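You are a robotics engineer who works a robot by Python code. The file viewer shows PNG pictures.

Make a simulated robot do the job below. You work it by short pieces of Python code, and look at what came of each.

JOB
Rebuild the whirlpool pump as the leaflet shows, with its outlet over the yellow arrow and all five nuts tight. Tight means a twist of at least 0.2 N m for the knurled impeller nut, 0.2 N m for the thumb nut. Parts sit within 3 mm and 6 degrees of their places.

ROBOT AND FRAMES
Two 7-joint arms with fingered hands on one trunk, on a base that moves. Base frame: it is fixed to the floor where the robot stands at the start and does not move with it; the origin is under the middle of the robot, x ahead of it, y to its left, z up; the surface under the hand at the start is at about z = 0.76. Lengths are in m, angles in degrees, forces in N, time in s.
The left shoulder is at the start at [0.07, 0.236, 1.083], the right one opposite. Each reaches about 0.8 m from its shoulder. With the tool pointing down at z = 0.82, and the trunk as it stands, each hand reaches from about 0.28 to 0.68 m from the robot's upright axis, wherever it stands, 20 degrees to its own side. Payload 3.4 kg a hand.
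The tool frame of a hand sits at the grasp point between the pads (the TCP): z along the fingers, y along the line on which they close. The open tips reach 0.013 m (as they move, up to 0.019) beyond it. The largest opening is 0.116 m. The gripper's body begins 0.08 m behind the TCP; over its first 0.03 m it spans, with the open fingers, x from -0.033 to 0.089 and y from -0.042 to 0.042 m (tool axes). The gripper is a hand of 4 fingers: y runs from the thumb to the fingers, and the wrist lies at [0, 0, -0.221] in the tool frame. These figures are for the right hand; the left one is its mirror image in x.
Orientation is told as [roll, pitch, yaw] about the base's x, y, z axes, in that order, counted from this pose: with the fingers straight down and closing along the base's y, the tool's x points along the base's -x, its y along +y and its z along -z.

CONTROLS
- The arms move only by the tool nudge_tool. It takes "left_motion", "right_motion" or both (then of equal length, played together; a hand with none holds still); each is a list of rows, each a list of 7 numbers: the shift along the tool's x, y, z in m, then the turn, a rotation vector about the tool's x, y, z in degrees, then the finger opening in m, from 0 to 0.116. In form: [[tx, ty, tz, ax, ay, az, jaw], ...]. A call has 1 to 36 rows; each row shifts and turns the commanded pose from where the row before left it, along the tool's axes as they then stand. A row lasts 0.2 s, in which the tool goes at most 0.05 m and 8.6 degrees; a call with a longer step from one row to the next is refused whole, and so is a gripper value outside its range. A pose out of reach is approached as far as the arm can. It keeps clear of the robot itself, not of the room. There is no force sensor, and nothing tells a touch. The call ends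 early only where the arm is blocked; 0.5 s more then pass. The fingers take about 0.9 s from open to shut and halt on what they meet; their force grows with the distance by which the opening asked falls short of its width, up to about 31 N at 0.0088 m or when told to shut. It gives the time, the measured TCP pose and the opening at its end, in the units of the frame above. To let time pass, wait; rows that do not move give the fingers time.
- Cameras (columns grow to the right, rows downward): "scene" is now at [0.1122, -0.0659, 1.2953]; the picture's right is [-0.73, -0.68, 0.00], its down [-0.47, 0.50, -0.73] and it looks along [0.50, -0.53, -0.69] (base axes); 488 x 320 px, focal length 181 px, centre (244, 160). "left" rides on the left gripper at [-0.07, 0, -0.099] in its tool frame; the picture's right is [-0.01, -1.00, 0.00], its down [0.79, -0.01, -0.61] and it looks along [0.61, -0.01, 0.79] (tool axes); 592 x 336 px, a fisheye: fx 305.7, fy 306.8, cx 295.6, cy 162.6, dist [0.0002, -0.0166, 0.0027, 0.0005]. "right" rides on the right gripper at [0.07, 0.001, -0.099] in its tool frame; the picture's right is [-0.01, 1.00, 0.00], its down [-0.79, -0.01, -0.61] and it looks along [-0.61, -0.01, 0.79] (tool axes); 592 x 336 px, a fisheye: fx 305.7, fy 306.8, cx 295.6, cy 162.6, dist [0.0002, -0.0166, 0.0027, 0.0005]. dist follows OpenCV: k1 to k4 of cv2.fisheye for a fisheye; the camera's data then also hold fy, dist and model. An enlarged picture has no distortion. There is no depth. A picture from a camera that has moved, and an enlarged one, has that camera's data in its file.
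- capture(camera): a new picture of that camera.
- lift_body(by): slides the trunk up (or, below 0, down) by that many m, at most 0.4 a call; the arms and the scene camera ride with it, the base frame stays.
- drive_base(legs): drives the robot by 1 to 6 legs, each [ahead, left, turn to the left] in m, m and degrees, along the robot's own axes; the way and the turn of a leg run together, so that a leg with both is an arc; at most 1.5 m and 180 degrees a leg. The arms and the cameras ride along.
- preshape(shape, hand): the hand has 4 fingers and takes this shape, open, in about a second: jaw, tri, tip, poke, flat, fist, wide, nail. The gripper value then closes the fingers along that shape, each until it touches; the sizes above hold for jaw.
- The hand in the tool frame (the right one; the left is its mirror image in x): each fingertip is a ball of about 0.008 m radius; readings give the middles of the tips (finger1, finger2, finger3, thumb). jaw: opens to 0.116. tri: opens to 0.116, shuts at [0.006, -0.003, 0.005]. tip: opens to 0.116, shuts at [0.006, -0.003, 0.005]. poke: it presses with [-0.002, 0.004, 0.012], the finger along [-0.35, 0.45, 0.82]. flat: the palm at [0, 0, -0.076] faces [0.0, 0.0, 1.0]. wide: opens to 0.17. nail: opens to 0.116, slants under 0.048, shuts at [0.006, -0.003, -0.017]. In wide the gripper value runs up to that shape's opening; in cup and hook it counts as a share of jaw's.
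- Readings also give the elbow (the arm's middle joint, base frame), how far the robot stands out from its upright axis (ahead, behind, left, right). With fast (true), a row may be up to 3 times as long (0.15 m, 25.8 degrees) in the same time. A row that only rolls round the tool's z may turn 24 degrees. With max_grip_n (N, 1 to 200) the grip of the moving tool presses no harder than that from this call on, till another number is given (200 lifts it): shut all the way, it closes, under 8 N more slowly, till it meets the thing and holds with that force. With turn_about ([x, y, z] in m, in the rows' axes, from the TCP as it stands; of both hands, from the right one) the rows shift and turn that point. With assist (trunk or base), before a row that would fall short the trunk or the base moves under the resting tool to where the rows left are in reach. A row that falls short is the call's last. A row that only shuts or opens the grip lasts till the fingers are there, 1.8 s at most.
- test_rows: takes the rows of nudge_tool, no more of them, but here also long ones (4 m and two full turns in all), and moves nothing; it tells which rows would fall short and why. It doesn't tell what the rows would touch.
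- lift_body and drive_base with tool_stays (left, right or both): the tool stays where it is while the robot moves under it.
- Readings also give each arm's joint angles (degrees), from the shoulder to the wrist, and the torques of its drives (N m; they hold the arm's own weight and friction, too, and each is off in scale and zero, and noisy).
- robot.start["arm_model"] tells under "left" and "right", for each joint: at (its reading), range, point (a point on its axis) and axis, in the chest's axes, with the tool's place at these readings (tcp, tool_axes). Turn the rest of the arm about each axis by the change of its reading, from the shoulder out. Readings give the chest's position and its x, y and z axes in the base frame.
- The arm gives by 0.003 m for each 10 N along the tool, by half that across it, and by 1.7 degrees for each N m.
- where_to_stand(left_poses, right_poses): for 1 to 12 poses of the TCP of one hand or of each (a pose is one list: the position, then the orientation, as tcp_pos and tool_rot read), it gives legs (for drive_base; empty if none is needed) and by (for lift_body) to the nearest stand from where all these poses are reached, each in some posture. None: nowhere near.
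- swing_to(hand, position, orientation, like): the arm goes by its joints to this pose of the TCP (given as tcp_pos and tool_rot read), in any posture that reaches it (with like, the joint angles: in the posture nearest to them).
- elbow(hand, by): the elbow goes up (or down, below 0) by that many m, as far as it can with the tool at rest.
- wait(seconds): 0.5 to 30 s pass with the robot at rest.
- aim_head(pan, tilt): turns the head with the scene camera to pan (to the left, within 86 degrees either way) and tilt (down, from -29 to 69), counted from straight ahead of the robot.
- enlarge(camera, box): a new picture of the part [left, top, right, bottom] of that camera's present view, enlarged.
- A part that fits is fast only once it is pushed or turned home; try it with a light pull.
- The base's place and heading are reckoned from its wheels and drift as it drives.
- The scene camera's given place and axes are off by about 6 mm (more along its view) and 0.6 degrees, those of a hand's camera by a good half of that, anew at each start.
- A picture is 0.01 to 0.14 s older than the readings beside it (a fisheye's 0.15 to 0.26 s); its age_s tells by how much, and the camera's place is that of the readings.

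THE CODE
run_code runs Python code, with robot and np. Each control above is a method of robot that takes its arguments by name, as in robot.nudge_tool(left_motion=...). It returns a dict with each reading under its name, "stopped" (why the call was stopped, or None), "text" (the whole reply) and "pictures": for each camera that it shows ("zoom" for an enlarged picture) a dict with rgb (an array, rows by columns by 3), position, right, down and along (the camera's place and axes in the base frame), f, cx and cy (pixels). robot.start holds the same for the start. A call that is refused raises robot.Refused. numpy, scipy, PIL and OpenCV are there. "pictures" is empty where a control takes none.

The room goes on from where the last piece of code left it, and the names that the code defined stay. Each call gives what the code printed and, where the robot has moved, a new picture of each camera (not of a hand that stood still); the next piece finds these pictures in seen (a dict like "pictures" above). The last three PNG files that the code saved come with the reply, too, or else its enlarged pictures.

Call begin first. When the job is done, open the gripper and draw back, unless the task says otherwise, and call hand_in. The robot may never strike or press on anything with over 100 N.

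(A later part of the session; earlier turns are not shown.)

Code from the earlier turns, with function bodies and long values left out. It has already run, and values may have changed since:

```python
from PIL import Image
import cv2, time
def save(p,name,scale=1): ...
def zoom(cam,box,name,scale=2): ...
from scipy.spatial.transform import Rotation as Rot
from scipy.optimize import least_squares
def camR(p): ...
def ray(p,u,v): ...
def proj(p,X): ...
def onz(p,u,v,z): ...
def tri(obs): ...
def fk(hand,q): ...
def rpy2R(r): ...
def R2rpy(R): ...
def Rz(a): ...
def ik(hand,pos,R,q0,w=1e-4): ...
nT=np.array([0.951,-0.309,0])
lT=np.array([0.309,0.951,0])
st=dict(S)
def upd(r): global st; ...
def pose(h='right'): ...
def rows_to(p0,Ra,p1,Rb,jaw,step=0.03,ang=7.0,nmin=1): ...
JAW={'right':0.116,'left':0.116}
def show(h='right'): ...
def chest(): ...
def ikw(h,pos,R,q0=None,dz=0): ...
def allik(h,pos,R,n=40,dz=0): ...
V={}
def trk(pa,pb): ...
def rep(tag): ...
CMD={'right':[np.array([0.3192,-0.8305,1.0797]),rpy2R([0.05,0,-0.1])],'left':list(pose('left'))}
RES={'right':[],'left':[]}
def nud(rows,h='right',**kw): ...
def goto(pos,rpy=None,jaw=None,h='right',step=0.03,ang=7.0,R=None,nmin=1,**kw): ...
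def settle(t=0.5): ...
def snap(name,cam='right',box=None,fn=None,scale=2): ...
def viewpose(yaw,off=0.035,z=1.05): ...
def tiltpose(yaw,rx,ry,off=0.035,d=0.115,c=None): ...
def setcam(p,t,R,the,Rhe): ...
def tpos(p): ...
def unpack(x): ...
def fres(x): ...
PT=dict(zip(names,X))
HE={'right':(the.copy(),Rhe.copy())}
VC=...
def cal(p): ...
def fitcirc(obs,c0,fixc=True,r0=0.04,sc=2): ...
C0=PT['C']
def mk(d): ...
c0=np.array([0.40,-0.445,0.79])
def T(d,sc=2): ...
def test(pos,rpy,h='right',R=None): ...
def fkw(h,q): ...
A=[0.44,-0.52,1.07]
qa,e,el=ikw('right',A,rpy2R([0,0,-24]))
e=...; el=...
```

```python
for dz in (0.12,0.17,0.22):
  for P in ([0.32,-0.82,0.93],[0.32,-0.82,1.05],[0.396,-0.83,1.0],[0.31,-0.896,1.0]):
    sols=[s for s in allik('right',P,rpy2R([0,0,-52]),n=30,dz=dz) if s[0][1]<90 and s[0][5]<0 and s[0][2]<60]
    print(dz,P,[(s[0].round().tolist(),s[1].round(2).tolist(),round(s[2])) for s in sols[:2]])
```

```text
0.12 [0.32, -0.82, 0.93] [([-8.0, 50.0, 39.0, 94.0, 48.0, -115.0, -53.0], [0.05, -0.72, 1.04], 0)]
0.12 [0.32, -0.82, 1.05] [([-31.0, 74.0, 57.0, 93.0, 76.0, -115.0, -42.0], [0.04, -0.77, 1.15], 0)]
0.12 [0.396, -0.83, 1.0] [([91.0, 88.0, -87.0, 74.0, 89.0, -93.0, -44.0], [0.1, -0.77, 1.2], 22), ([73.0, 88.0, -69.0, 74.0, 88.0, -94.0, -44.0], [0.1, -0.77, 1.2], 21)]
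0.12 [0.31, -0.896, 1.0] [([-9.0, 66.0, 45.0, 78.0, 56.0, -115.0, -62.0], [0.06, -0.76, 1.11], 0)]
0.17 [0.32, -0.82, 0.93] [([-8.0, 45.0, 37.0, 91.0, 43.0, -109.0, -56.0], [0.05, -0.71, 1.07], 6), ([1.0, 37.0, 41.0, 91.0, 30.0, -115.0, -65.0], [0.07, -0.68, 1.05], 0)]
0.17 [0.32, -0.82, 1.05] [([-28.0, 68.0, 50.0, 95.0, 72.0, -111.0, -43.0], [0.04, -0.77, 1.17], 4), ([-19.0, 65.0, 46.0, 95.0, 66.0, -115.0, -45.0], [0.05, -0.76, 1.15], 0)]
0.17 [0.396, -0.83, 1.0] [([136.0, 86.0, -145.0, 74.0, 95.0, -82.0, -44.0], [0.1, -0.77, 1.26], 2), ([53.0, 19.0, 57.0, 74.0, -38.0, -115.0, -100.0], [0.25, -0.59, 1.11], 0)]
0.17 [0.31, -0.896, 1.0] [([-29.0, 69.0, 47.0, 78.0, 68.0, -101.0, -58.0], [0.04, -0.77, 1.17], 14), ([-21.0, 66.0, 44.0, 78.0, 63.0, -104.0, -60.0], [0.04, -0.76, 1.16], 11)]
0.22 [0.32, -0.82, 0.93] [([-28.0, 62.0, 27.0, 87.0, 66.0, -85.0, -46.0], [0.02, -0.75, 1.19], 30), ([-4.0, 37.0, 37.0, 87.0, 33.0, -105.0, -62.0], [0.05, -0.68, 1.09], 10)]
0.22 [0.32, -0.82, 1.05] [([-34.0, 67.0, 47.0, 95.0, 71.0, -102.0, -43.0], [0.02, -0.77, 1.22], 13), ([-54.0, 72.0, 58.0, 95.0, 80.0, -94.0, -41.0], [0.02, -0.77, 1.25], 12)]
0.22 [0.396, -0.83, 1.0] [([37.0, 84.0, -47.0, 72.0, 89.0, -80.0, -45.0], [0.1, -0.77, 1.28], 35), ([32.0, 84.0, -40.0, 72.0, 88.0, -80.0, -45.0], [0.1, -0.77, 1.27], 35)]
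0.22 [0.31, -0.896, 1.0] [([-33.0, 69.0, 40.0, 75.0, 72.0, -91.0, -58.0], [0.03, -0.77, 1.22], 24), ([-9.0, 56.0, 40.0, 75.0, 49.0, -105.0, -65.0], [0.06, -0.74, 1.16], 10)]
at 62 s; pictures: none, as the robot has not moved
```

```python
def resync(h='right'):
    CMD[h]=list(pose(h)); RES[h].clear()
r=upd(robot.lift_body(by=0.18)); resync(); resync('left'); show()
goto([0.48,-0.46,1.12],-24); show()
qb,e,el=ikw('right',[0.50,-0.44,1.12],rpy2R([0,0,-24]),np.array([95,45,-90,80,90,-95,-35.])); print(qb,e,el)
qa=np.array(st['right_joint angles'])
for t in np.linspace(0,1,9):
    p,R,pts=fkw('right',qa+(qb-qa)*t); print('   ',p,R[:,2],pts[3])
```

```text
t 64.9 right [0.3599, -0.4604, 1.1171] [-0.1, 0.1, 0.1] open 0.1383 q [-45.5, 121.9, 54.6, 118.6, 111.0, -83.6, -30.6] tq [8.73, 3.05, 5.49, -2.63, 0.09, -0.08, -0.01] elb [0.1814, -0.7057, 1.366]
t 66.4 right [0.4793, -0.4597, 1.1214] [-0.2, 0.1, -23.9] open 0.1383 q [-54.5, 139.0, 53.6, 85.8, 116.9, -81.8, -24.3] tq [12.19, 1.72, 5.42, -2.92, -0.06, 0.1, 0.02] elb [0.2346, -0.6398, 1.3748]
[ 98.0516  41.0137 -87.5799  78.1562  94.3998 -98.7048 -21.0327] 1.8560808731250477e-08 [ 0.2677 -0.6315  1.2933]
    [ 0.4787 -0.4586  1.123 ] [-0.0002 -0.0034 -1.    ] [ 0.2361 -0.6397  1.3755]
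    [ 0.4839 -0.6106  1.1729] [ 0.0963 -0.0623 -0.9934] [ 0.174  -0.6952  1.3916]
    [ 0.4477 -0.7199  1.1761] [ 0.1213 -0.0164 -0.9925] [ 0.1179 -0.7388  1.3699]
    [ 0.4139 -0.7643  1.1332] [ 0.1137  0.117  -0.9866] [ 0.0865 -0.7652  1.3205]
    [ 0.4092 -0.7416  1.0759] [ 0.0773  0.2793 -0.9571] [ 0.0899 -0.7712  1.2633]
    [ 0.431  -0.6692  1.0392] [ 0.0047  0.3931 -0.9195] [ 0.1259 -0.7568  1.2203]
    [ 0.4603 -0.5763  1.0384] [-0.0784  0.394  -0.9158] [ 0.1809 -0.7251  1.2087]
    [ 0.4831 -0.493   1.0684] [-0.102   0.2562 -0.9613] [ 0.2347 -0.6814  1.2349]
    [ 0.5  -0.44  1.12] [-0.  0. -1.] [ 0.2677 -0.6315  1.2933]
at 66 s; pictures: scene, right, left
```

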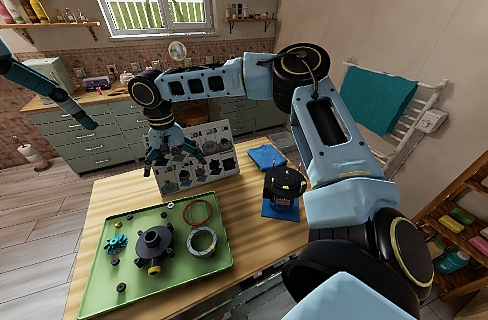

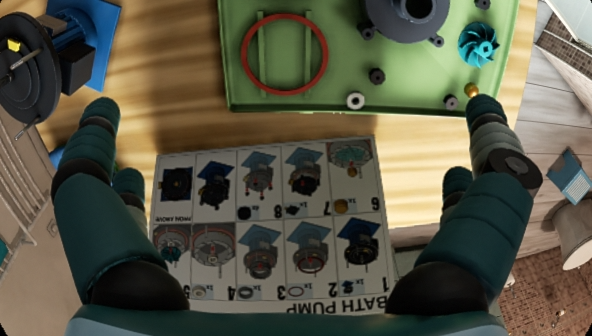

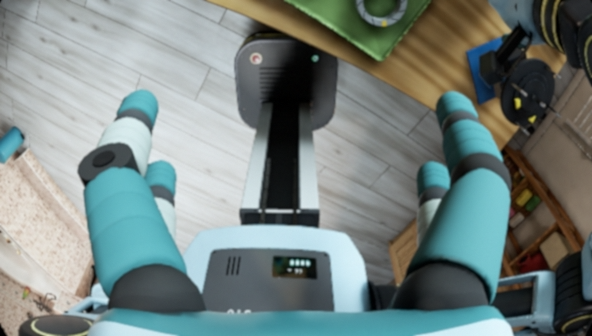

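```python
r=upd(robot.lift_body(by=0.07))
r=upd(robot.swing_to(hand='right',position=[0.50,-0.44,1.19],orientation=[0,0,-24],like=[float(a) for a in qb])); show()
r=upd(robot.lift_body(by=-0.25)); resync(); resync('left'); show(); print(st['chest position'],st['robot x, y, heading'])
test([0.5369,-0.5036,0.78],-24.1)
```

```text
t 71.8 right [0.5005, -0.4411, 1.1897] [0.0, 0.1, -23.9] open 0.1383 q [96.1, 40.8, -84.4, 78.1, 92.6, -100.1, -20.9] tq [13.05, -1.17, 5.87, -0.67, -0.05, -0.01, 0.02] elb [0.2665, -0.6331, 1.3567]
t 75.5 right [0.4999, -0.4388, 0.9396] [0.0, 0.1, -23.9] open 0.1383 q [96.6, 40.9, -85.6, 78.3, 93.1, -99.3, -20.8] tq [12.21, -0.15, 5.93, -1.28, -0.01, 0.1, -0.06] elb [0.2659, -0.6318, 1.1105]
[-0.0724, -0.2802, 1.0835] [-0.0787, -0.2803, 7.5]
every row is in reach
right fingertips at the last pose, as now bent (base frame): [[0.552, -0.426, 0.783], [0.586, -0.442, 0.783], [0.522, -0.584, 0.783], [0.488, -0.568, 0.783]]
at 76 s; pictures: scene, right, left
```

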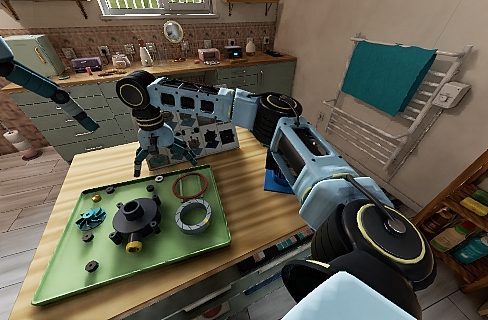

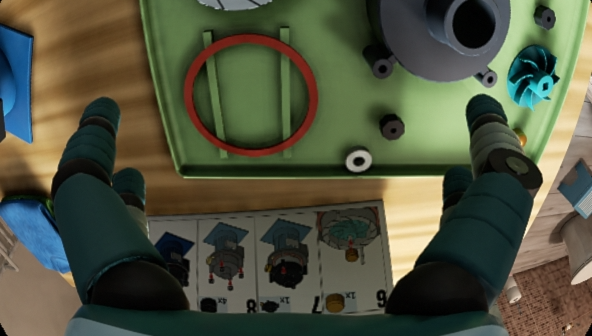

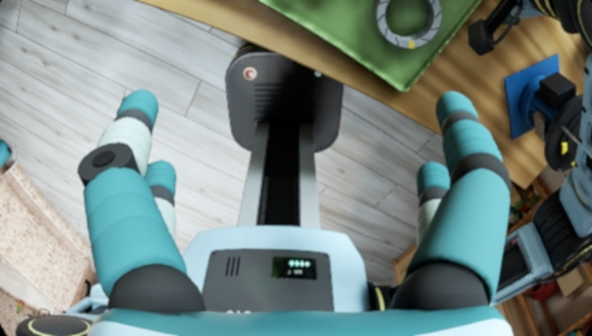

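```python
from scipy.ndimage import map_coordinates, gaussian_filter
def rel(p): return setcam(p,np.zeros(3),p['tcp'][1],*HE[p['cam']])   # origin at TCP, world axes
def feat(p,kind):
    a=p['rgb'].astype(np.float32)
    if kind=='red': f=(a[...,0]-a[...,1])/(a.sum(2)/3+20)*100
    elif kind=='green': f=(2*a[...,1]-a[...,0]-a[...,2])/(a.sum(2)/3+20)*100
    elif kind=='yellow': f=(a[...,0]+a[...,1])/2-a[...,2]
    elif kind=='cyan': f=(a[...,2]-a[...,0])/(a.sum(2)/3+20)*100
    else: f=a.mean(2)
    return gaussian_filter(f,0.8)
def circpts(c,r,ang,n=None):
    a=np.radians(ang); P=np.stack([r*np.cos(a),r*np.sin(a),0*a],1)
    if n is not None: P=Rot.from_rotvec([n[0],n[1],0]).apply(P)
    return P+c
def edges(p,F,P,Pn,sign,w):
    uv=proj(p,P); nn=proj(p,Pn)-uv; nn/=np.linalg.norm(nn,axis=1)[:,None]
    tt=np.gradient(uv,axis=0) if False else None
    s=np.arange(-w,w+0.01,0.25); Q=uv[:,None,:]+s[None,:,None]*nn[:,None,:]
    prof=map_coordinates(F,[Q[...,1]-0.5,Q[...,0]-0.5],order=1,mode='nearest'); g=np.gradient(prof,axis=1)*4
    g=np.abs(g) if sign==0 else g*sign
    i=g.argmax(1); e=uv+s[i][:,None]*nn; st_=g.max(1); H,W=F.shape
    ok=(e[:,0]>2)&(e[:,0]<W-2)&(e[:,1]>2)&(e[:,1]<H-2)&(i>0)&(i<len(s)-1)
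    return e,st_,ok
def fitrings(p,c,rings,free='xyz',ws=(12,6,3),minG=1.5,fn=None,scale=2,tilt=False):
    """rings: (r,dz,angles,kind,sign) sign=+1 if the feature rises outward"""
    c=np.array(c,float); Fs={k:feat(p,k) for k in set(r[3] for r in rings)}; n=np.zeros(2); dr=0.
    idx=[i for i,a in enumerate('xyz') if a in free]
    def model(x):
        cc=c.copy(); cc[idx]=x[:len(idx)]; k=len(idx); nn=n; d=dr
        if tilt: nn=x[k:k+2]; k+=2
        if 'r' in free: d=x[k]
        return cc,nn,d
    def pts(cc,nn,r,dz,ang): return circpts(cc+Rot.from_rotvec([nn[0],nn[1],0]).apply([0,0,dz]),r,np.array(ang,float),nn)
    for w in ws:
        E=[]
        for r,dz,ang,kind,sg in rings:
            ang=np.array(ang,float); uv=proj(p,pts(c,n,r+dr,dz,ang)); t=proj(p,pts(c,n,r+dr,dz,ang+0.5))-uv
            nr=np.stack([t[:,1],-t[:,0]],1); nr/=np.linalg.norm(nr,axis=1)[:,None]
            out=proj(p,pts(c,n,(r+dr)*1.02,dz,ang))-uv; nr*=np.sign((nr*out).sum(1))[:,None]
            s=np.arange(-w,w+0.01,0.25); Q=uv[:,None,:]+s[None,:,None]*nr[:,None,:]; F=Fs[kind]
            g=np.gradient(map_coordinates(F,[Q[...,1]-0.5,Q[...,0]-0.5],order=1,mode='nearest'),axis=1)*4
            g=np.abs(g) if sg==0 else g*sg; i=g.argmax(1); e=uv+s[i][:,None]*nr; H,W=F.shape
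            ok=(e[:,0]>2)&(e[:,0]<W-2)&(e[:,1]>2)&(e[:,1]<H-2)&(i>0)&(i<len(s)-1)&(g.max(1)>minG)
            E.append((r,dz,ang[ok],e[ok],nr[ok]))
        def f(x):
            cc,nn,d=model(x); return np.concatenate([((proj(p,pts(cc,nn,r+d,dz,a))-e)*nr).sum(1) for r,dz,a,e,nr in E if len(a)])
        x0=np.r_[c[idx],n if tilt else [],[dr] if 'r' in free else []]
        s_=least_squares(f,x0,loss='cauchy',f_scale=max(0.7,w/6),x_scale=1e-3); c,n,dr=model(s_.x)
    if fn:
        im=cv2.resize(p['rgb'],None,fx=scale,fy=scale,interpolation=cv2.INTER_CUBIC)
        for r,dz,a,e,nr in E:
            for q in proj(p,pts(c,n,r+dr,dz,np.arange(0,360,4.))): cv2.circle(im,tuple(np.round(q*scale).astype(int).tolist()),1,(255,0,255),-1)
            for q in e: cv2.circle(im,tuple(np.round(q*scale).astype(int).tolist()),1,(0,255,255),-1)
        Image.fromarray(im).save(fn)
    return dict(c=c,tilt=np.degrees(n),dr=dr,n=len(s_.fun),med=float(np.median(np.abs(s_.fun))))
goto([0.5369,-0.5036,0.84],-24.1); settle(); show()
p=snap('g3',box=[130,0,460,260]); q=rel(p)
A_=np.arange(0,360,4.)
g=fitrings(q,np.array([0.5369,-0.5036,0.7775])-CMD['right'][0],[(0.0650,0,np.arange(-24-70,-24+70,4),'red',-1),(0.0573,0,np.arange(156-70,156+70,4),'red',1),(0.065,-0.002,np.r_[66-15:66+15:4,246-15:246+15:4],'red',-1)],fn='a.png'); print(g,g['c']+CMD['right'][0],RES['right'])
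```

```text
t 77.6 right [0.5373, -0.5049, 0.8404] [0.0, -0.1, -24.4] open 0.1383 q [86.3, 43.3, -87.5, 68.2, 87.3, -88.8, -33.4] tq [13.3, 0.46, 5.72, -0.61, 0.0, 0.02, 0.01] elb [0.2638, -0.6408, 1.07]
{'c': array([-0.0002,  0.0021, -0.0614]), 'tilt': array([0., 0.]), 'dr': 0.0, 'n': 79, 'med': 0.47725792153703894} [ 0.5367 -0.5015  0.7786] [array([ 0.0002, -0.0012,  0.0004,  0.    ,  0.    , -0.3   ])]
at 78 s; pictures: scene, right, a.png
```

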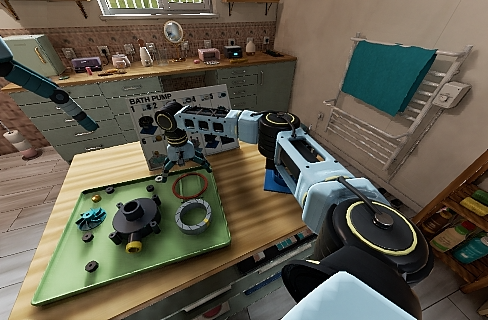

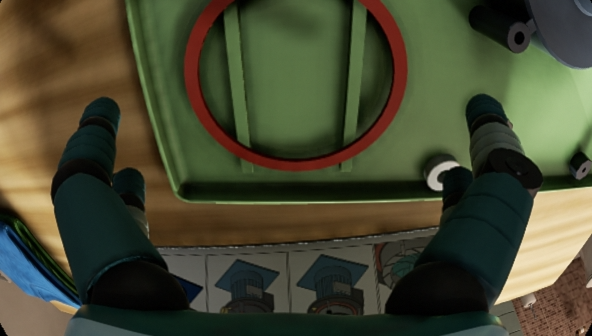

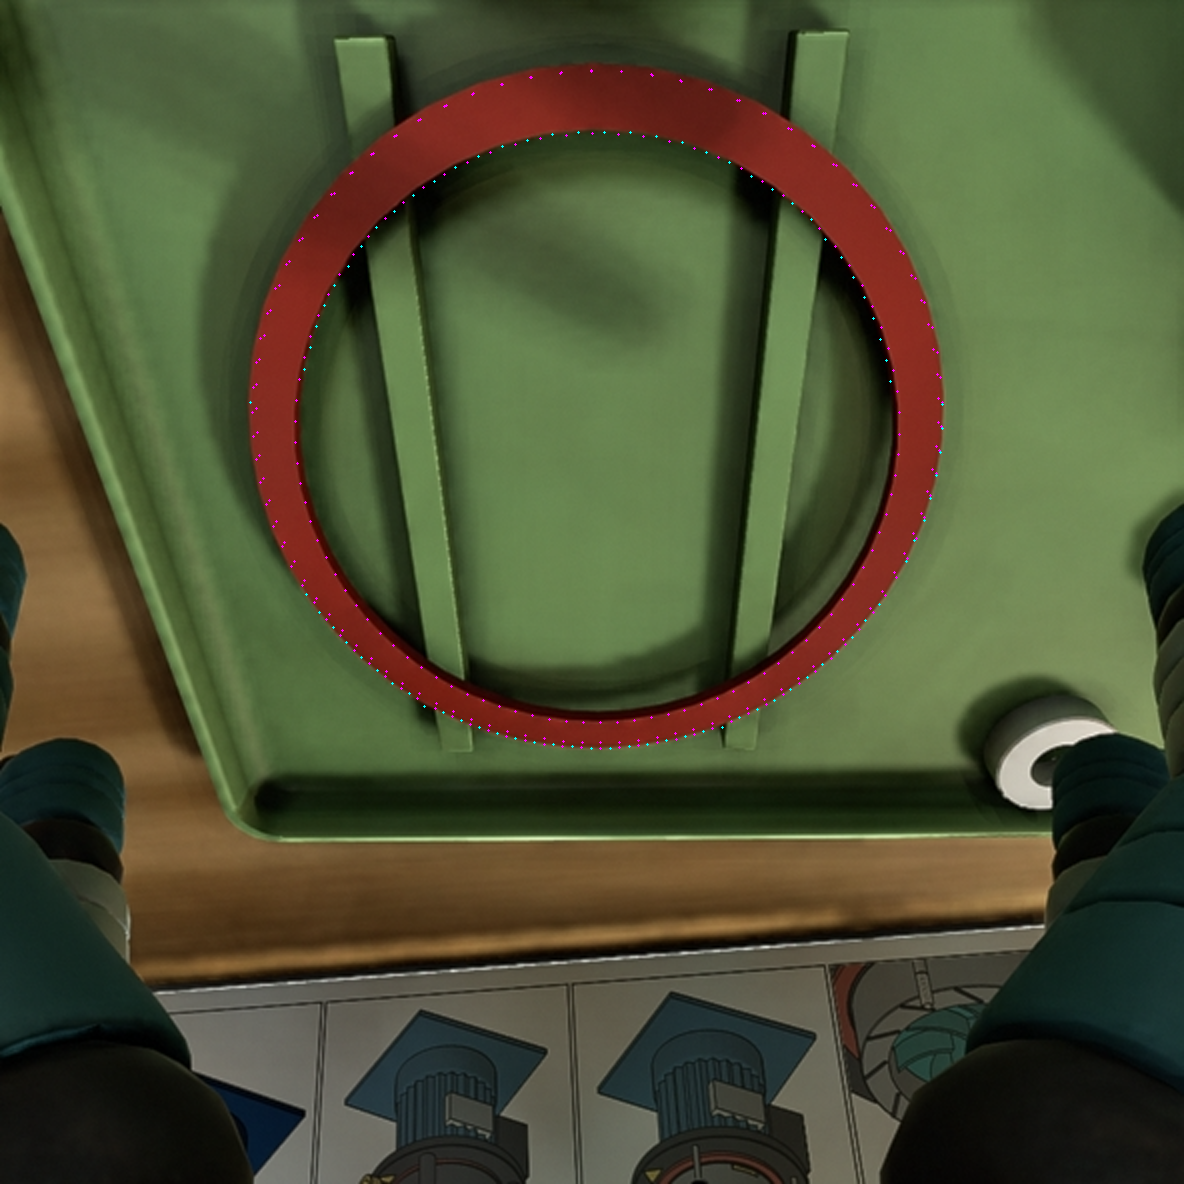

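```python
goto([0.5367,-0.5015,0.795],-24.1,step=0.02); settle(); show()
snap('s','scene',[155,135,225,205],'a.png')
snap('s','left',[330,0,450,80],'b.png',1.5)
p=snap('g4',box=[100,0,490,300]); q=rel(p)
g=fitrings(q,np.array([0.5367,-0.5015,0.7786])-CMD['right'][0],[(0.0650,0,np.arange(-24-60,-24+60,4),'red',-1),(0.0573,0,np.arange(156-70,156+70,4),'red',1)],fn='c.png'); print(g,g['c']+CMD['right'][0],RES['right'])
```

```text
t 79.2 right [0.5375, -0.5031, 0.7961] [0.0, -0.1, -24.4] open 0.1383 q [83.6, 42.3, -91.0, 66.7, 87.5, -83.1, -33.7] tq [13.08, 0.83, 5.86, -0.88, -0.01, 0.0, -0.04] elb [0.2611, -0.637, 1.0564]
{'c': array([-0.0005,  0.0003, -0.0172]), 'tilt': array([0., 0.]), 'dr': 0.0, 'n': 63, 'med': 0.2955116563991073} [ 0.5362 -0.5012  0.7778] [array([ 0.0002, -0.0012,  0.0004,  0.    ,  0.    , -0.3   ]), array([ 0.0008, -0.0016,  0.0012, -0.    ,  0.    , -0.3   ])]
at 79 s; pictures: scene, right, a.png, b.png, c.png
```

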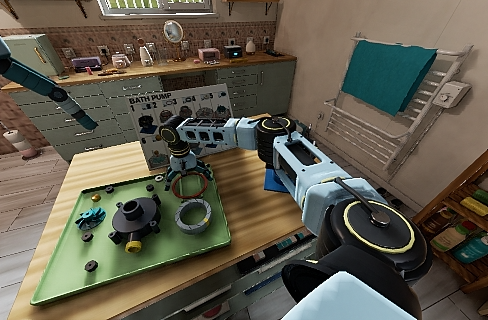

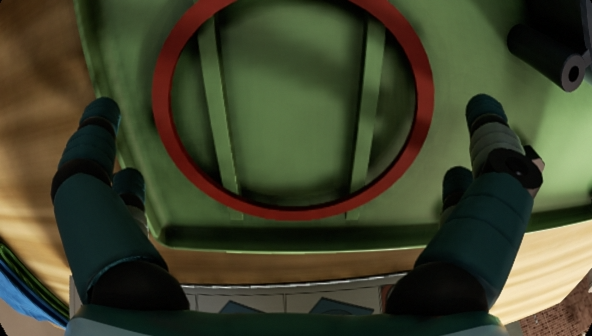

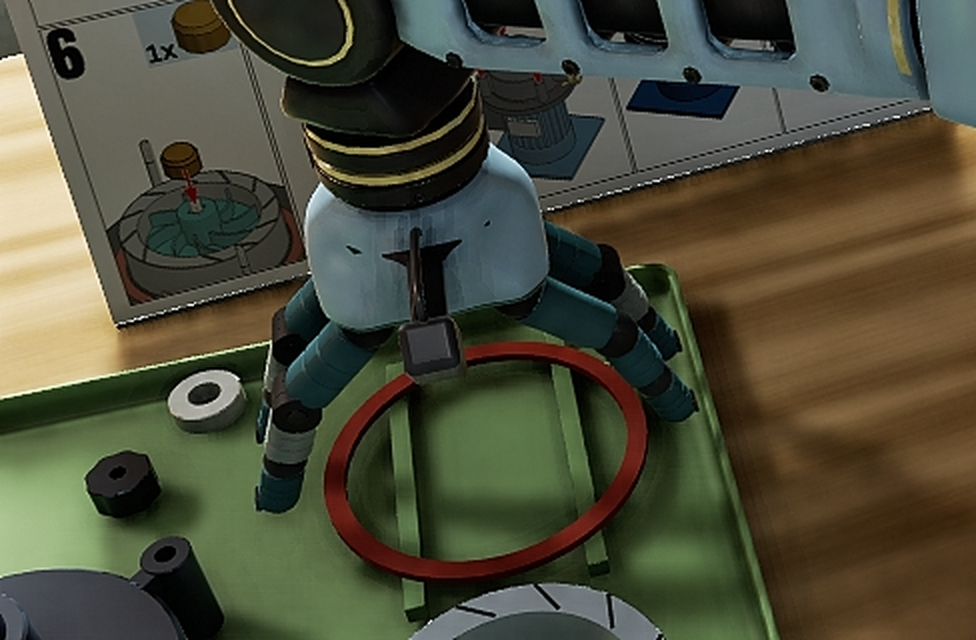

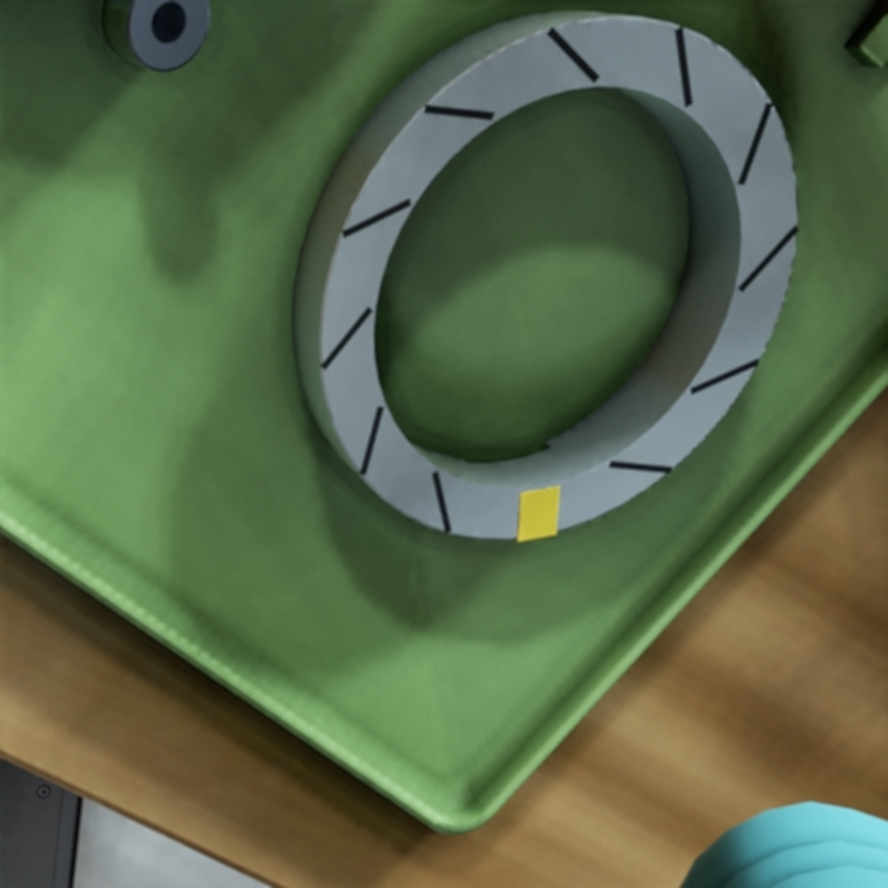

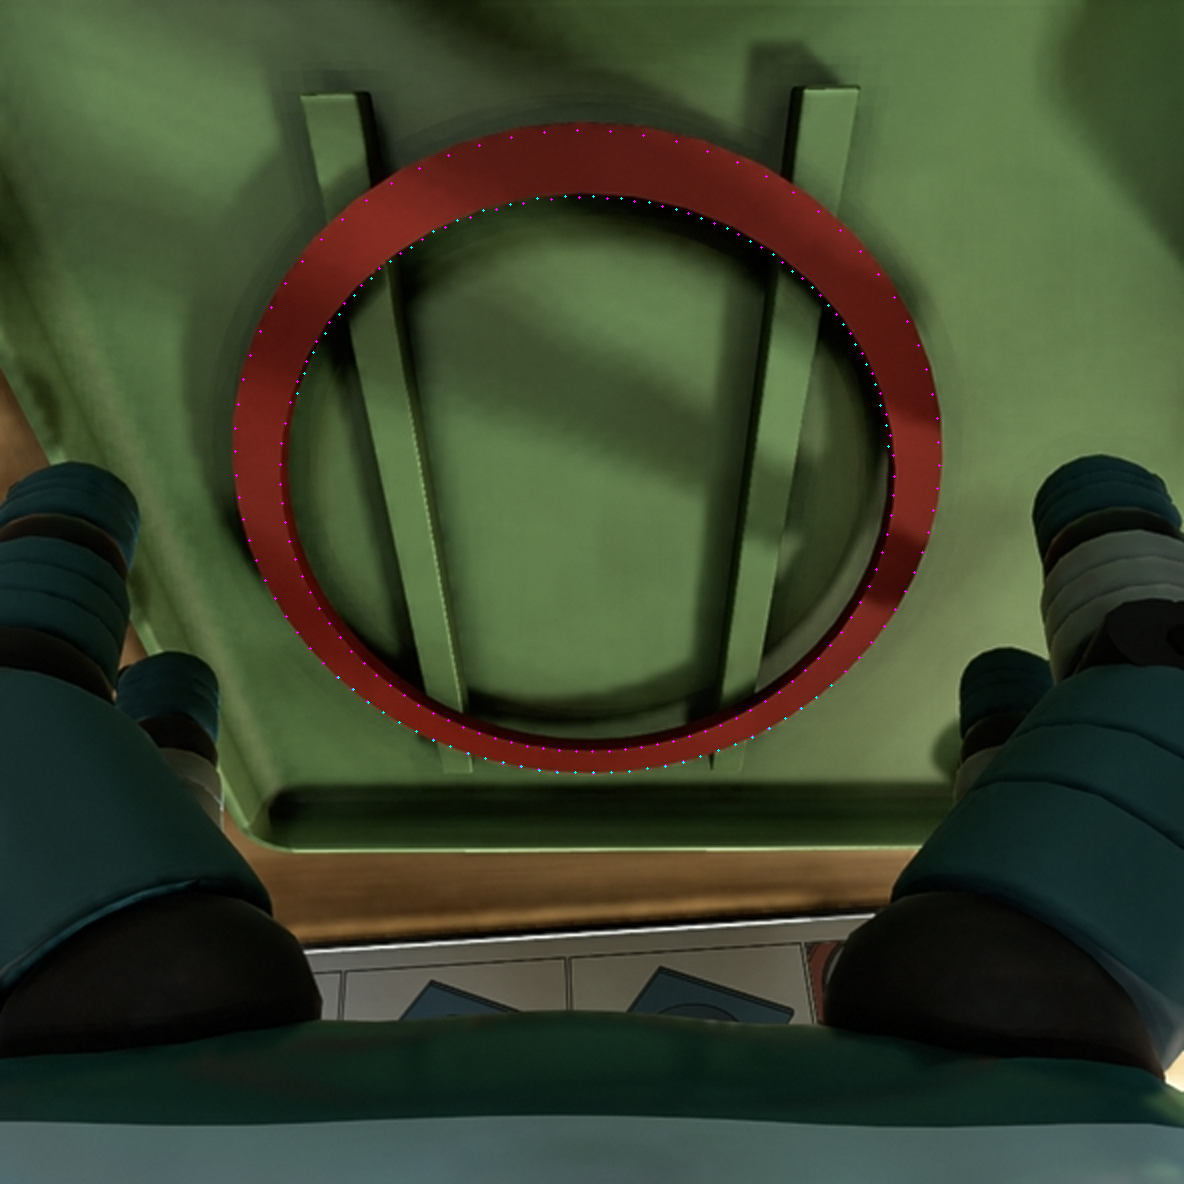

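```python
goto([0.5362,-0.5012,0.779],-24.1,step=0.008); settle()
nud([[0,0,0,0,0,0,0.10]],max_grip_n=8); settle(); show(); print(st['right_fingertips'])
goto([0.5362,-0.5012,0.81],-24.1,step=0.008); settle(); show(); print(st['right_fingertips'])
snap('s','scene',[155,135,225,205],'a.png')
p=snap('g5',box=[100,0,490,300]); q=rel(p)
def ringfit(q,c,yaw,fn=None,tilt=False,**k):
    return fitrings(q,c,[(0.0650,0,np.arange(yaw-60,yaw+60,4),'red',-1),(0.0573,0,np.arange(yaw+180-70,yaw+180+70,4),'red',1),(0.065,0,np.r_[yaw+105:yaw+130:4,yaw-130:yaw-105:4],'red',-1)],fn=fn,tilt=tilt,**k)
print(ringfit(q,[0,0,-0.001],-24,'c.png',True))
```

```text
t 82.5 right [0.5361, -0.5021, 0.7808] [0.1, -0.1, -24.4] open 0.1235 q [81.9, 41.8, -91.0, 66.0, 87.0, -81.5, -33.9] tq [11.92, 0.05, 4.89, -0.9, 0.0, -0.03, 0.0] elb [0.2649, -0.6334, 1.0491]
[[0.0188, 0.0691, 0.0022], [-0.0188, 0.0685, 0.0028], [-0.0191, -0.0689, 0.0026], [0.0197, -0.0679, 0.0032]]
t 84.3 right [0.5362, -0.5009, 0.8105] [0.0, -0.1, -24.4] open 0.1238 q [84.5, 42.7, -89.6, 67.6, 87.3, -85.2, -33.2] tq [12.95, 0.12, 5.68, -0.77, 0.02, 0.04, -0.04] elb [0.262, -0.6366, 1.0612]
[[0.0188, 0.0691, 0.0022], [-0.0188, 0.0685, 0.0028], [-0.0188, -0.0679, 0.0028], [0.0197, -0.0679, 0.0032]]
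{'c': array([ 0.0004,  0.0006, -0.0024]), 'tilt': array([-0.3389, -0.2613]), 'dr': 0.0, 'n': 74, 'med': 0.48413868333828525}
at 84 s; pictures: scene, right, a.png, c.png
```

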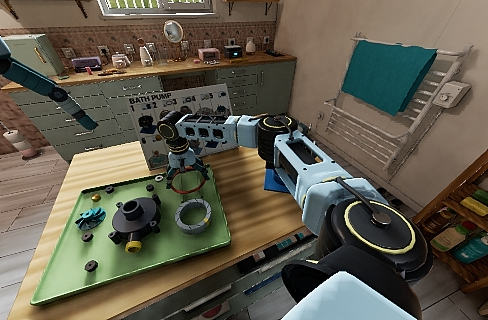

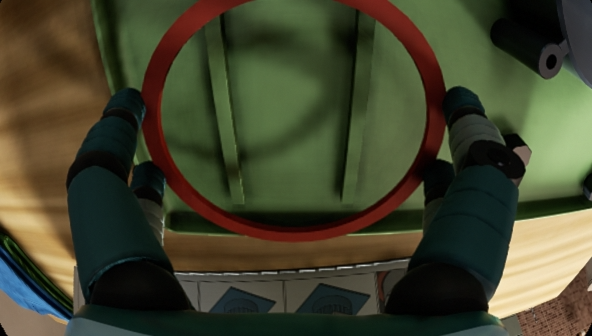

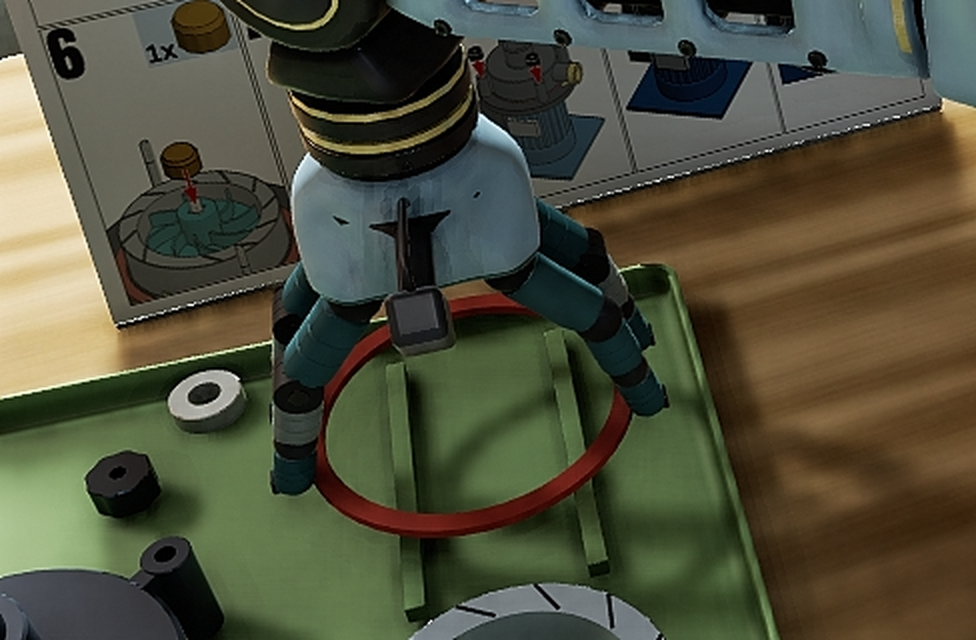

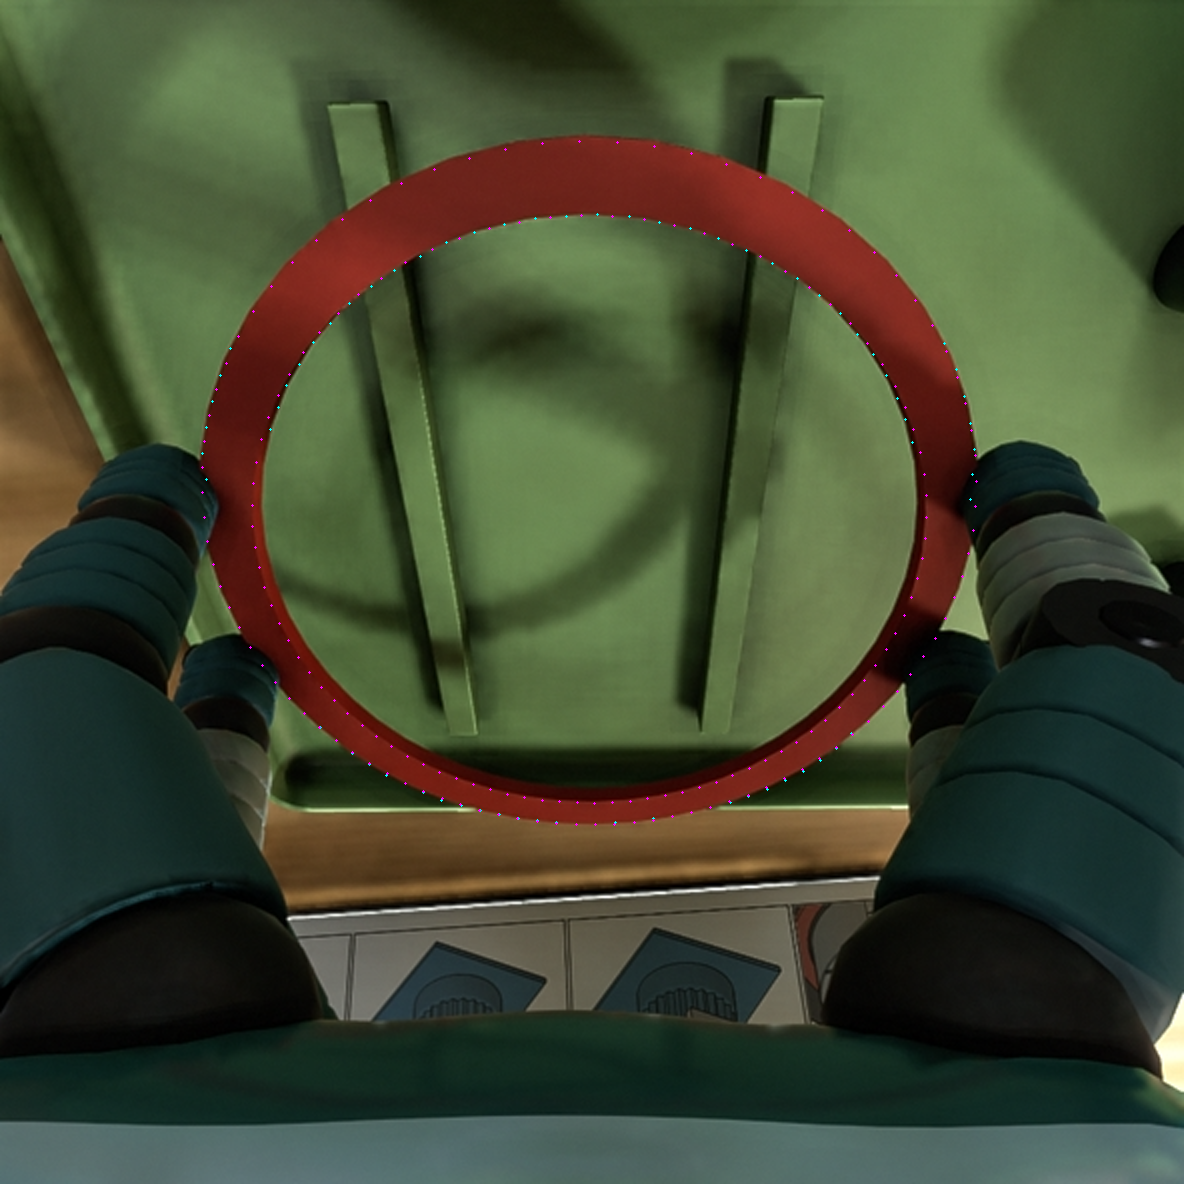

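```python
print('corner R',T({'p180':(926,911),'p135':(414,943),'pa':(66,165)}))
cR=T({'p180':(926,911),'p135':(414,943),'pa':(66,165)})[0]; print(cR@nT,cR@lT, onz(VC['p180'],270/2,750/2,0.76)@nT,onz(VC['p265'],700/2,1184/2,0.76)@nT)
def base(): return np.array(st['robot x, y, heading'],float)
def drive_to(x,y,hd,turn_first=False):
    b=base(); d=np.array([x,y,0])-[b[0],b[1],0]; dh=hd-b[2]
    t=Rz(-(hd if turn_first else b[2]))@d
    legs=[[float(t[0]),float(t[1]),0.]] if np.linalg.norm(d)>0.003 else []
    if abs(dh)>0.7: legs=([[0,0,float(dh)]]+legs) if turn_first else (legs+[[0,0,float(dh)]])
    r=upd(robot.drive_base(legs=legs)); settle(); resync(); resync('left'); print('base',base()); return r
def lift_to(z):
    r=upd(robot.lift_body(by=float(z-st['chest position'][2]))); resync(); resync('left'); return r
goto([0.49,-0.50,0.885],-24.1)
lift_to(1.25); show()
PS=(-0.139,-0.460,-3.0)
drive_to(*PS); upd(robot.aim_head(pan=-45,tilt=50)); show()
```

```text
corner R (array([ 0.0519, -0.9761,  0.7579]), 0.0012)
0.350914121206665 -0.9122153991994534 0.3515201061251064 0.3253181800644556
t 88.0 right [0.4909, -0.5019, 1.0508] [0.1, -0.1, -24.3] open 0.1001 q [91.9, 52.0, -88.1, 85.2, 90.7, -93.4, -25.0] tq [12.49, 0.0, 6.25, -1.23, 0.09, -0.07, -0.06] elb [0.241, -0.6768, 1.2545]
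base [-0.1423 -0.4584 -3.5   ]
t 92.7 right [0.3782, -0.7829, 1.053] [-0.1, -0.1, -35.1] open 0.1001 q [92.0, 52.0, -88.1, 85.2, 90.7, -93.5, -25.0] tq [11.89, -0.42, 6.31, -0.85, 0.02, 0.04, -0.05] elb [0.1007, -0.9075, 1.2552]
at 93 s; pictures: scene, right, left
```

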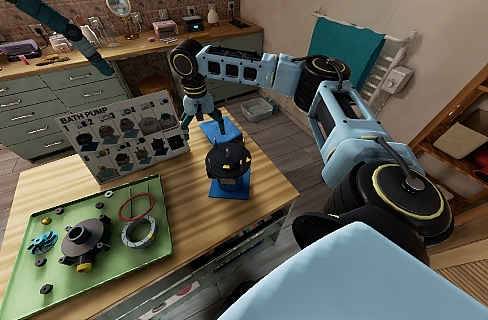

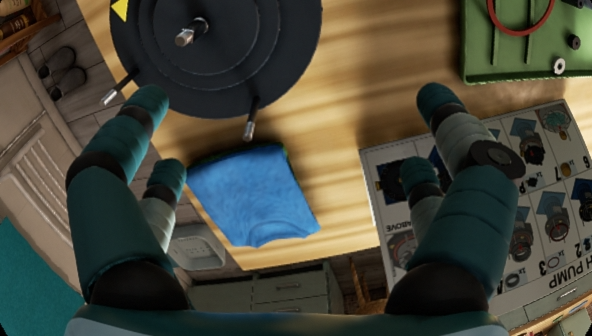

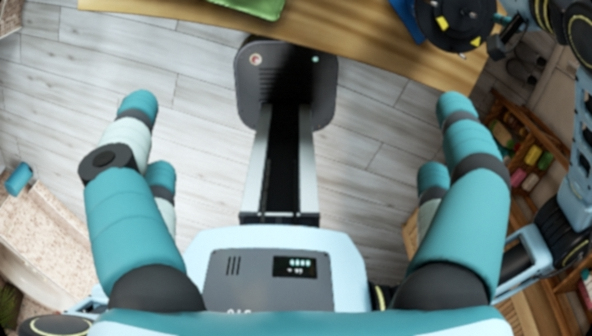

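```python
snap('s','scene',[100,175,180,255],'a.png',1.5)
r=upd(robot.preshape(shape='jaw',hand='right')); JAW['right']=0.116
goto([0.33,-0.66,1.08],-66); 
sc=snap('s','scene'); uv=proj(sc,CMD['right'][0]+[0,0,0.03])[0]; bx=[uv[0]-35,uv[1]-30,uv[0]+35,uv[1]+30]
ims=[]
for j in (0.116,0.10,0.06,0.02,0.0):
    nud([[0,0,0,0,0,0,j]]); settle(); ims.append(snap('s','scene',bx)['rgb']); print(j,st['right_opening'],st['right_fingertips'])
Image.fromarray(np.vstack([np.hstack(ims[:3]),np.hstack(ims[3:]+[ims[0]*0])])).save('b.png')
```

```text
0.116 0.1155 [[0.0183, 0.0656, 0.0055], [-0.0191, 0.0662, 0.0047], [-0.0191, -0.0658, 0.0053], [0.0189, -0.0655, 0.0047]]
0.1 0.0989 [[0.0186, 0.0581, 0.0051], [-0.0197, 0.0573, 0.005], [-0.0201, -0.0576, 0.0045], [0.0192, -0.0582, 0.0036]]
0.06 0.0597 [[0.0191, 0.038, 0.005], [-0.0184, 0.0379, 0.0048], [-0.0184, -0.0378, 0.0044], [0.0188, -0.038, 0.0048]]
0.02 0.0217 [[0.0187, 0.0181, 0.0035], [-0.019, 0.0181, 0.0037], [-0.0184, -0.0184, 0.0045], [0.0192, -0.018, 0.0052]]
0.0 0.0 [[0.0196, 0.0069, 0.005], [-0.0191, 0.0059, 0.0044], [-0.0192, -0.0062, 0.0039], [0.0193, -0.004, 0.0037]]
at 104 s; pictures: scene, right, a.png, b.png
```

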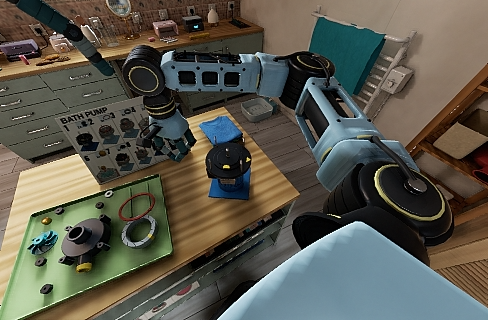

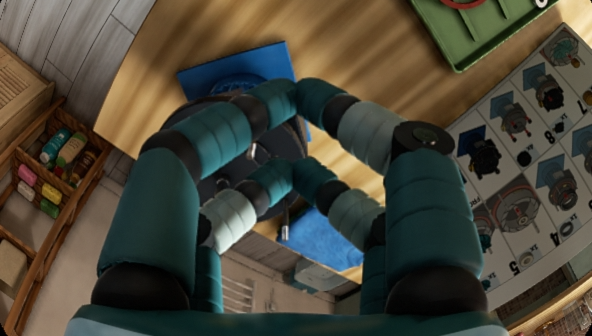

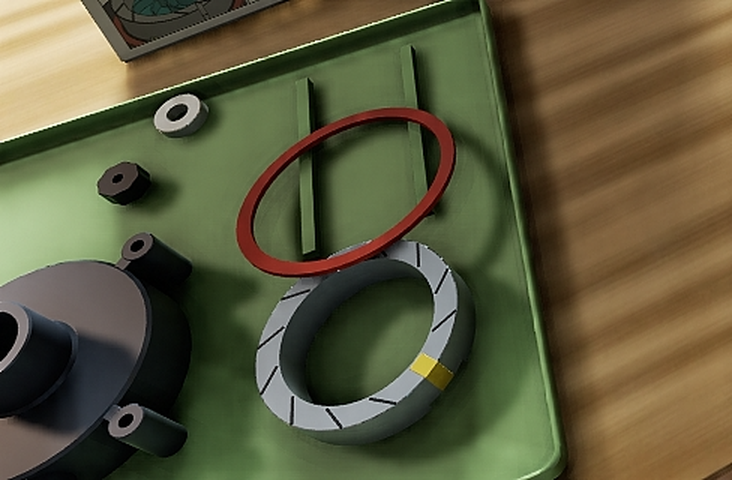

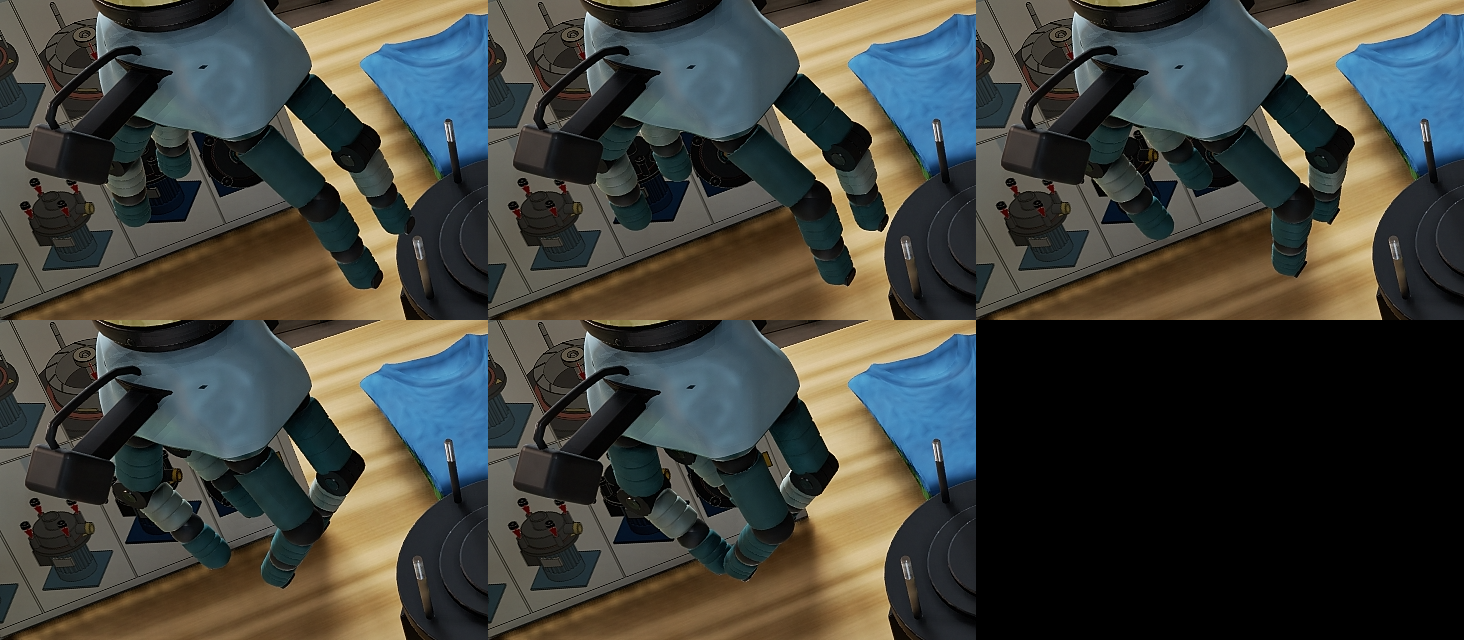

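```python
for sh in ('tri','tip'):
    r=upd(robot.preshape(shape=sh,hand='right')); ims=[]
    for j in (0.05,0.024,0.0):
        nud([[0,0,0,0,0,0,j]]); settle(); print(sh,j,st['right_opening'],st['right_fingertips'])
        if j==0.024: snap(sh,'right',[150,20,440,310],'a.png' if sh=='tri' else 'b.png',1.3)
r=upd(robot.preshape(shape='jaw',hand='right')); JAW['right']=0.116
goto(np.array([0.32,-0.82,1.04])+Rz(-52.5)@[-0.025,0,0],-52.5); settle(); show()
p=snap('q0',box=[160,0,430,250]); q=rel(p)
ZP=0.9223
PM={n:PT[n]-np.array([C0[0],C0[1],ZP]) for n in PT}   # pump model, origin on the axis at plate level
def yellow_blobs(p,thr=70):
    F=feat(p,'yellow'); a=p['rgb'].astype(float); m=((F>thr)&(a[...,1]>0.8*a[...,0])&(a[...,2]<0.55*a[...,1])).astype(np.uint8)
    n,lab,stt,cen=cv2.connectedComponentsWithStats(m); return [(cen[i]+0.5,stt[i,4]) for i in range(1,n) if stt[i,4]>30]
def draw(p,pts,fn,scale=2,circles=()):
    im=cv2.resize(p['rgb'],None,fx=scale,fy=scale,interpolation=cv2.INTER_CUBIC)
    for X in pts:
        u,v=np.round(proj(p,X)[0]*scale).astype(int).tolist(); cv2.drawMarker(im,(u,v),(255,0,255),cv2.MARKER_CROSS,9,1)
    for c,r in circles:
        for u,v in np.round(proj(p,circpts(np.array(c),r,np.arange(0,360,max(3.,0.15/r))))*scale).astype(int).tolist(): cv2.circle(im,(u,v),1,(0,255,255),-1)
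    Image.fromarray(im).save(fn)
def locate(q,c0,yaw_tool,fn=None,ws=(30,15,6,3),free='xyz'):
    g=fitrings(q,c0,[(0.0875,0,np.arange(yaw_tool-100,yaw_tool+100,2),'gray',1)],ws=ws,minG=4,free=free); c=g['c']
    ac=(PM['tip']+PM['cW']+PM['cS'])/3; uv=proj(q,c+ac)[0]; bl=yellow_blobs(q); dy=0.
    if bl:
        b=min(bl,key=lambda b:np.linalg.norm(b[0]-uv))
        if np.linalg.norm(b[0]-uv)<25:
            X=onz(q,*b[0],c[2]+ac[2])-c; dy=(np.degrees(np.arctan2(X[1],X[0])-np.arctan2(ac[1],ac[0]))+180)%360-180; g['dr_arrow']=np.hypot(*X[:2])-np.hypot(*ac[:2])
    g['yaw']=dy
    if fn: draw(q,[c+Rz(dy)@v for v in PM.values()],fn,2,[(c,0.0875),(c+[0,0,0.0047],0.0568),(c+[0,0,0.0085],0.0417)])
    return g
g=locate(q,np.array([C0[0],C0[1],ZP])-CMD['right'][0],-52.5,'c.png'); print(g,g['c']+CMD['right'][0])
```

```text
tri 0.05 0.0496 [[0.0189, 0.0328, 0.0047], [-0.0193, 0.0335, 0.0046], [-0.0181, -0.0327, 0.0046], [0.0193, -0.0328, 0.0042]]
tri 0.024 0.0248 [[0.0191, 0.0198, 0.0043], [-0.0194, 0.0198, 0.004], [-0.0193, -0.0198, 0.0038], [0.019, -0.02, 0.0043]]
tri 0.0 0.0 [[0.0196, 0.0073, 0.0043], [-0.0188, 0.0058, 0.004], [-0.0193, -0.005, 0.0048], [0.0186, -0.0037, 0.0039]]
tip 0.05 0.049 [[0.0181, 0.0325, 0.0048], [-0.0192, 0.0325, 0.0048], [-0.0187, -0.0332, 0.0047], [0.0193, -0.0318, 0.0057]]
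tip 0.024 0.0258 [[0.0194, 0.0196, 0.0041], [-0.019, 0.0206, 0.0057], [-0.0193, -0.0193, 0.0038], [0.0184, -0.0202, 0.0033]]
tip 0.0 0.0 [[0.0198, 0.0047, 0.0053], [-0.0182, 0.0039, 0.0043], [-0.0196, -0.0066, 0.0052], [0.0177, -0.0065, 0.0044]]
t 121.2 right [0.3051, -0.8, 1.0386] [0.1, 0.1, -52.5] open 0.1153 q [89.3, 67.4, -86.7, 105.4, 90.4, -92.4, -2.7] tq [9.64, -0.6, 6.39, -0.89, 0.01, 0.03, -0.02] elb [0.0387, -0.9471, 1.2487]
{'c': array([ 0.013 , -0.0215, -0.1164]), 'tilt': array([0., 0.]), 'dr': 0.0, 'n': 97, 'med': 0.30628087763062045, 'dr_arrow': np.float64(-0.00034248788202662084), 'yaw': np.float64(-0.17182196412082362)} [ 0.3178 -0.8217  0.9236]
at 121 s; pictures: scene, right, a.png, b.png, c.png
```

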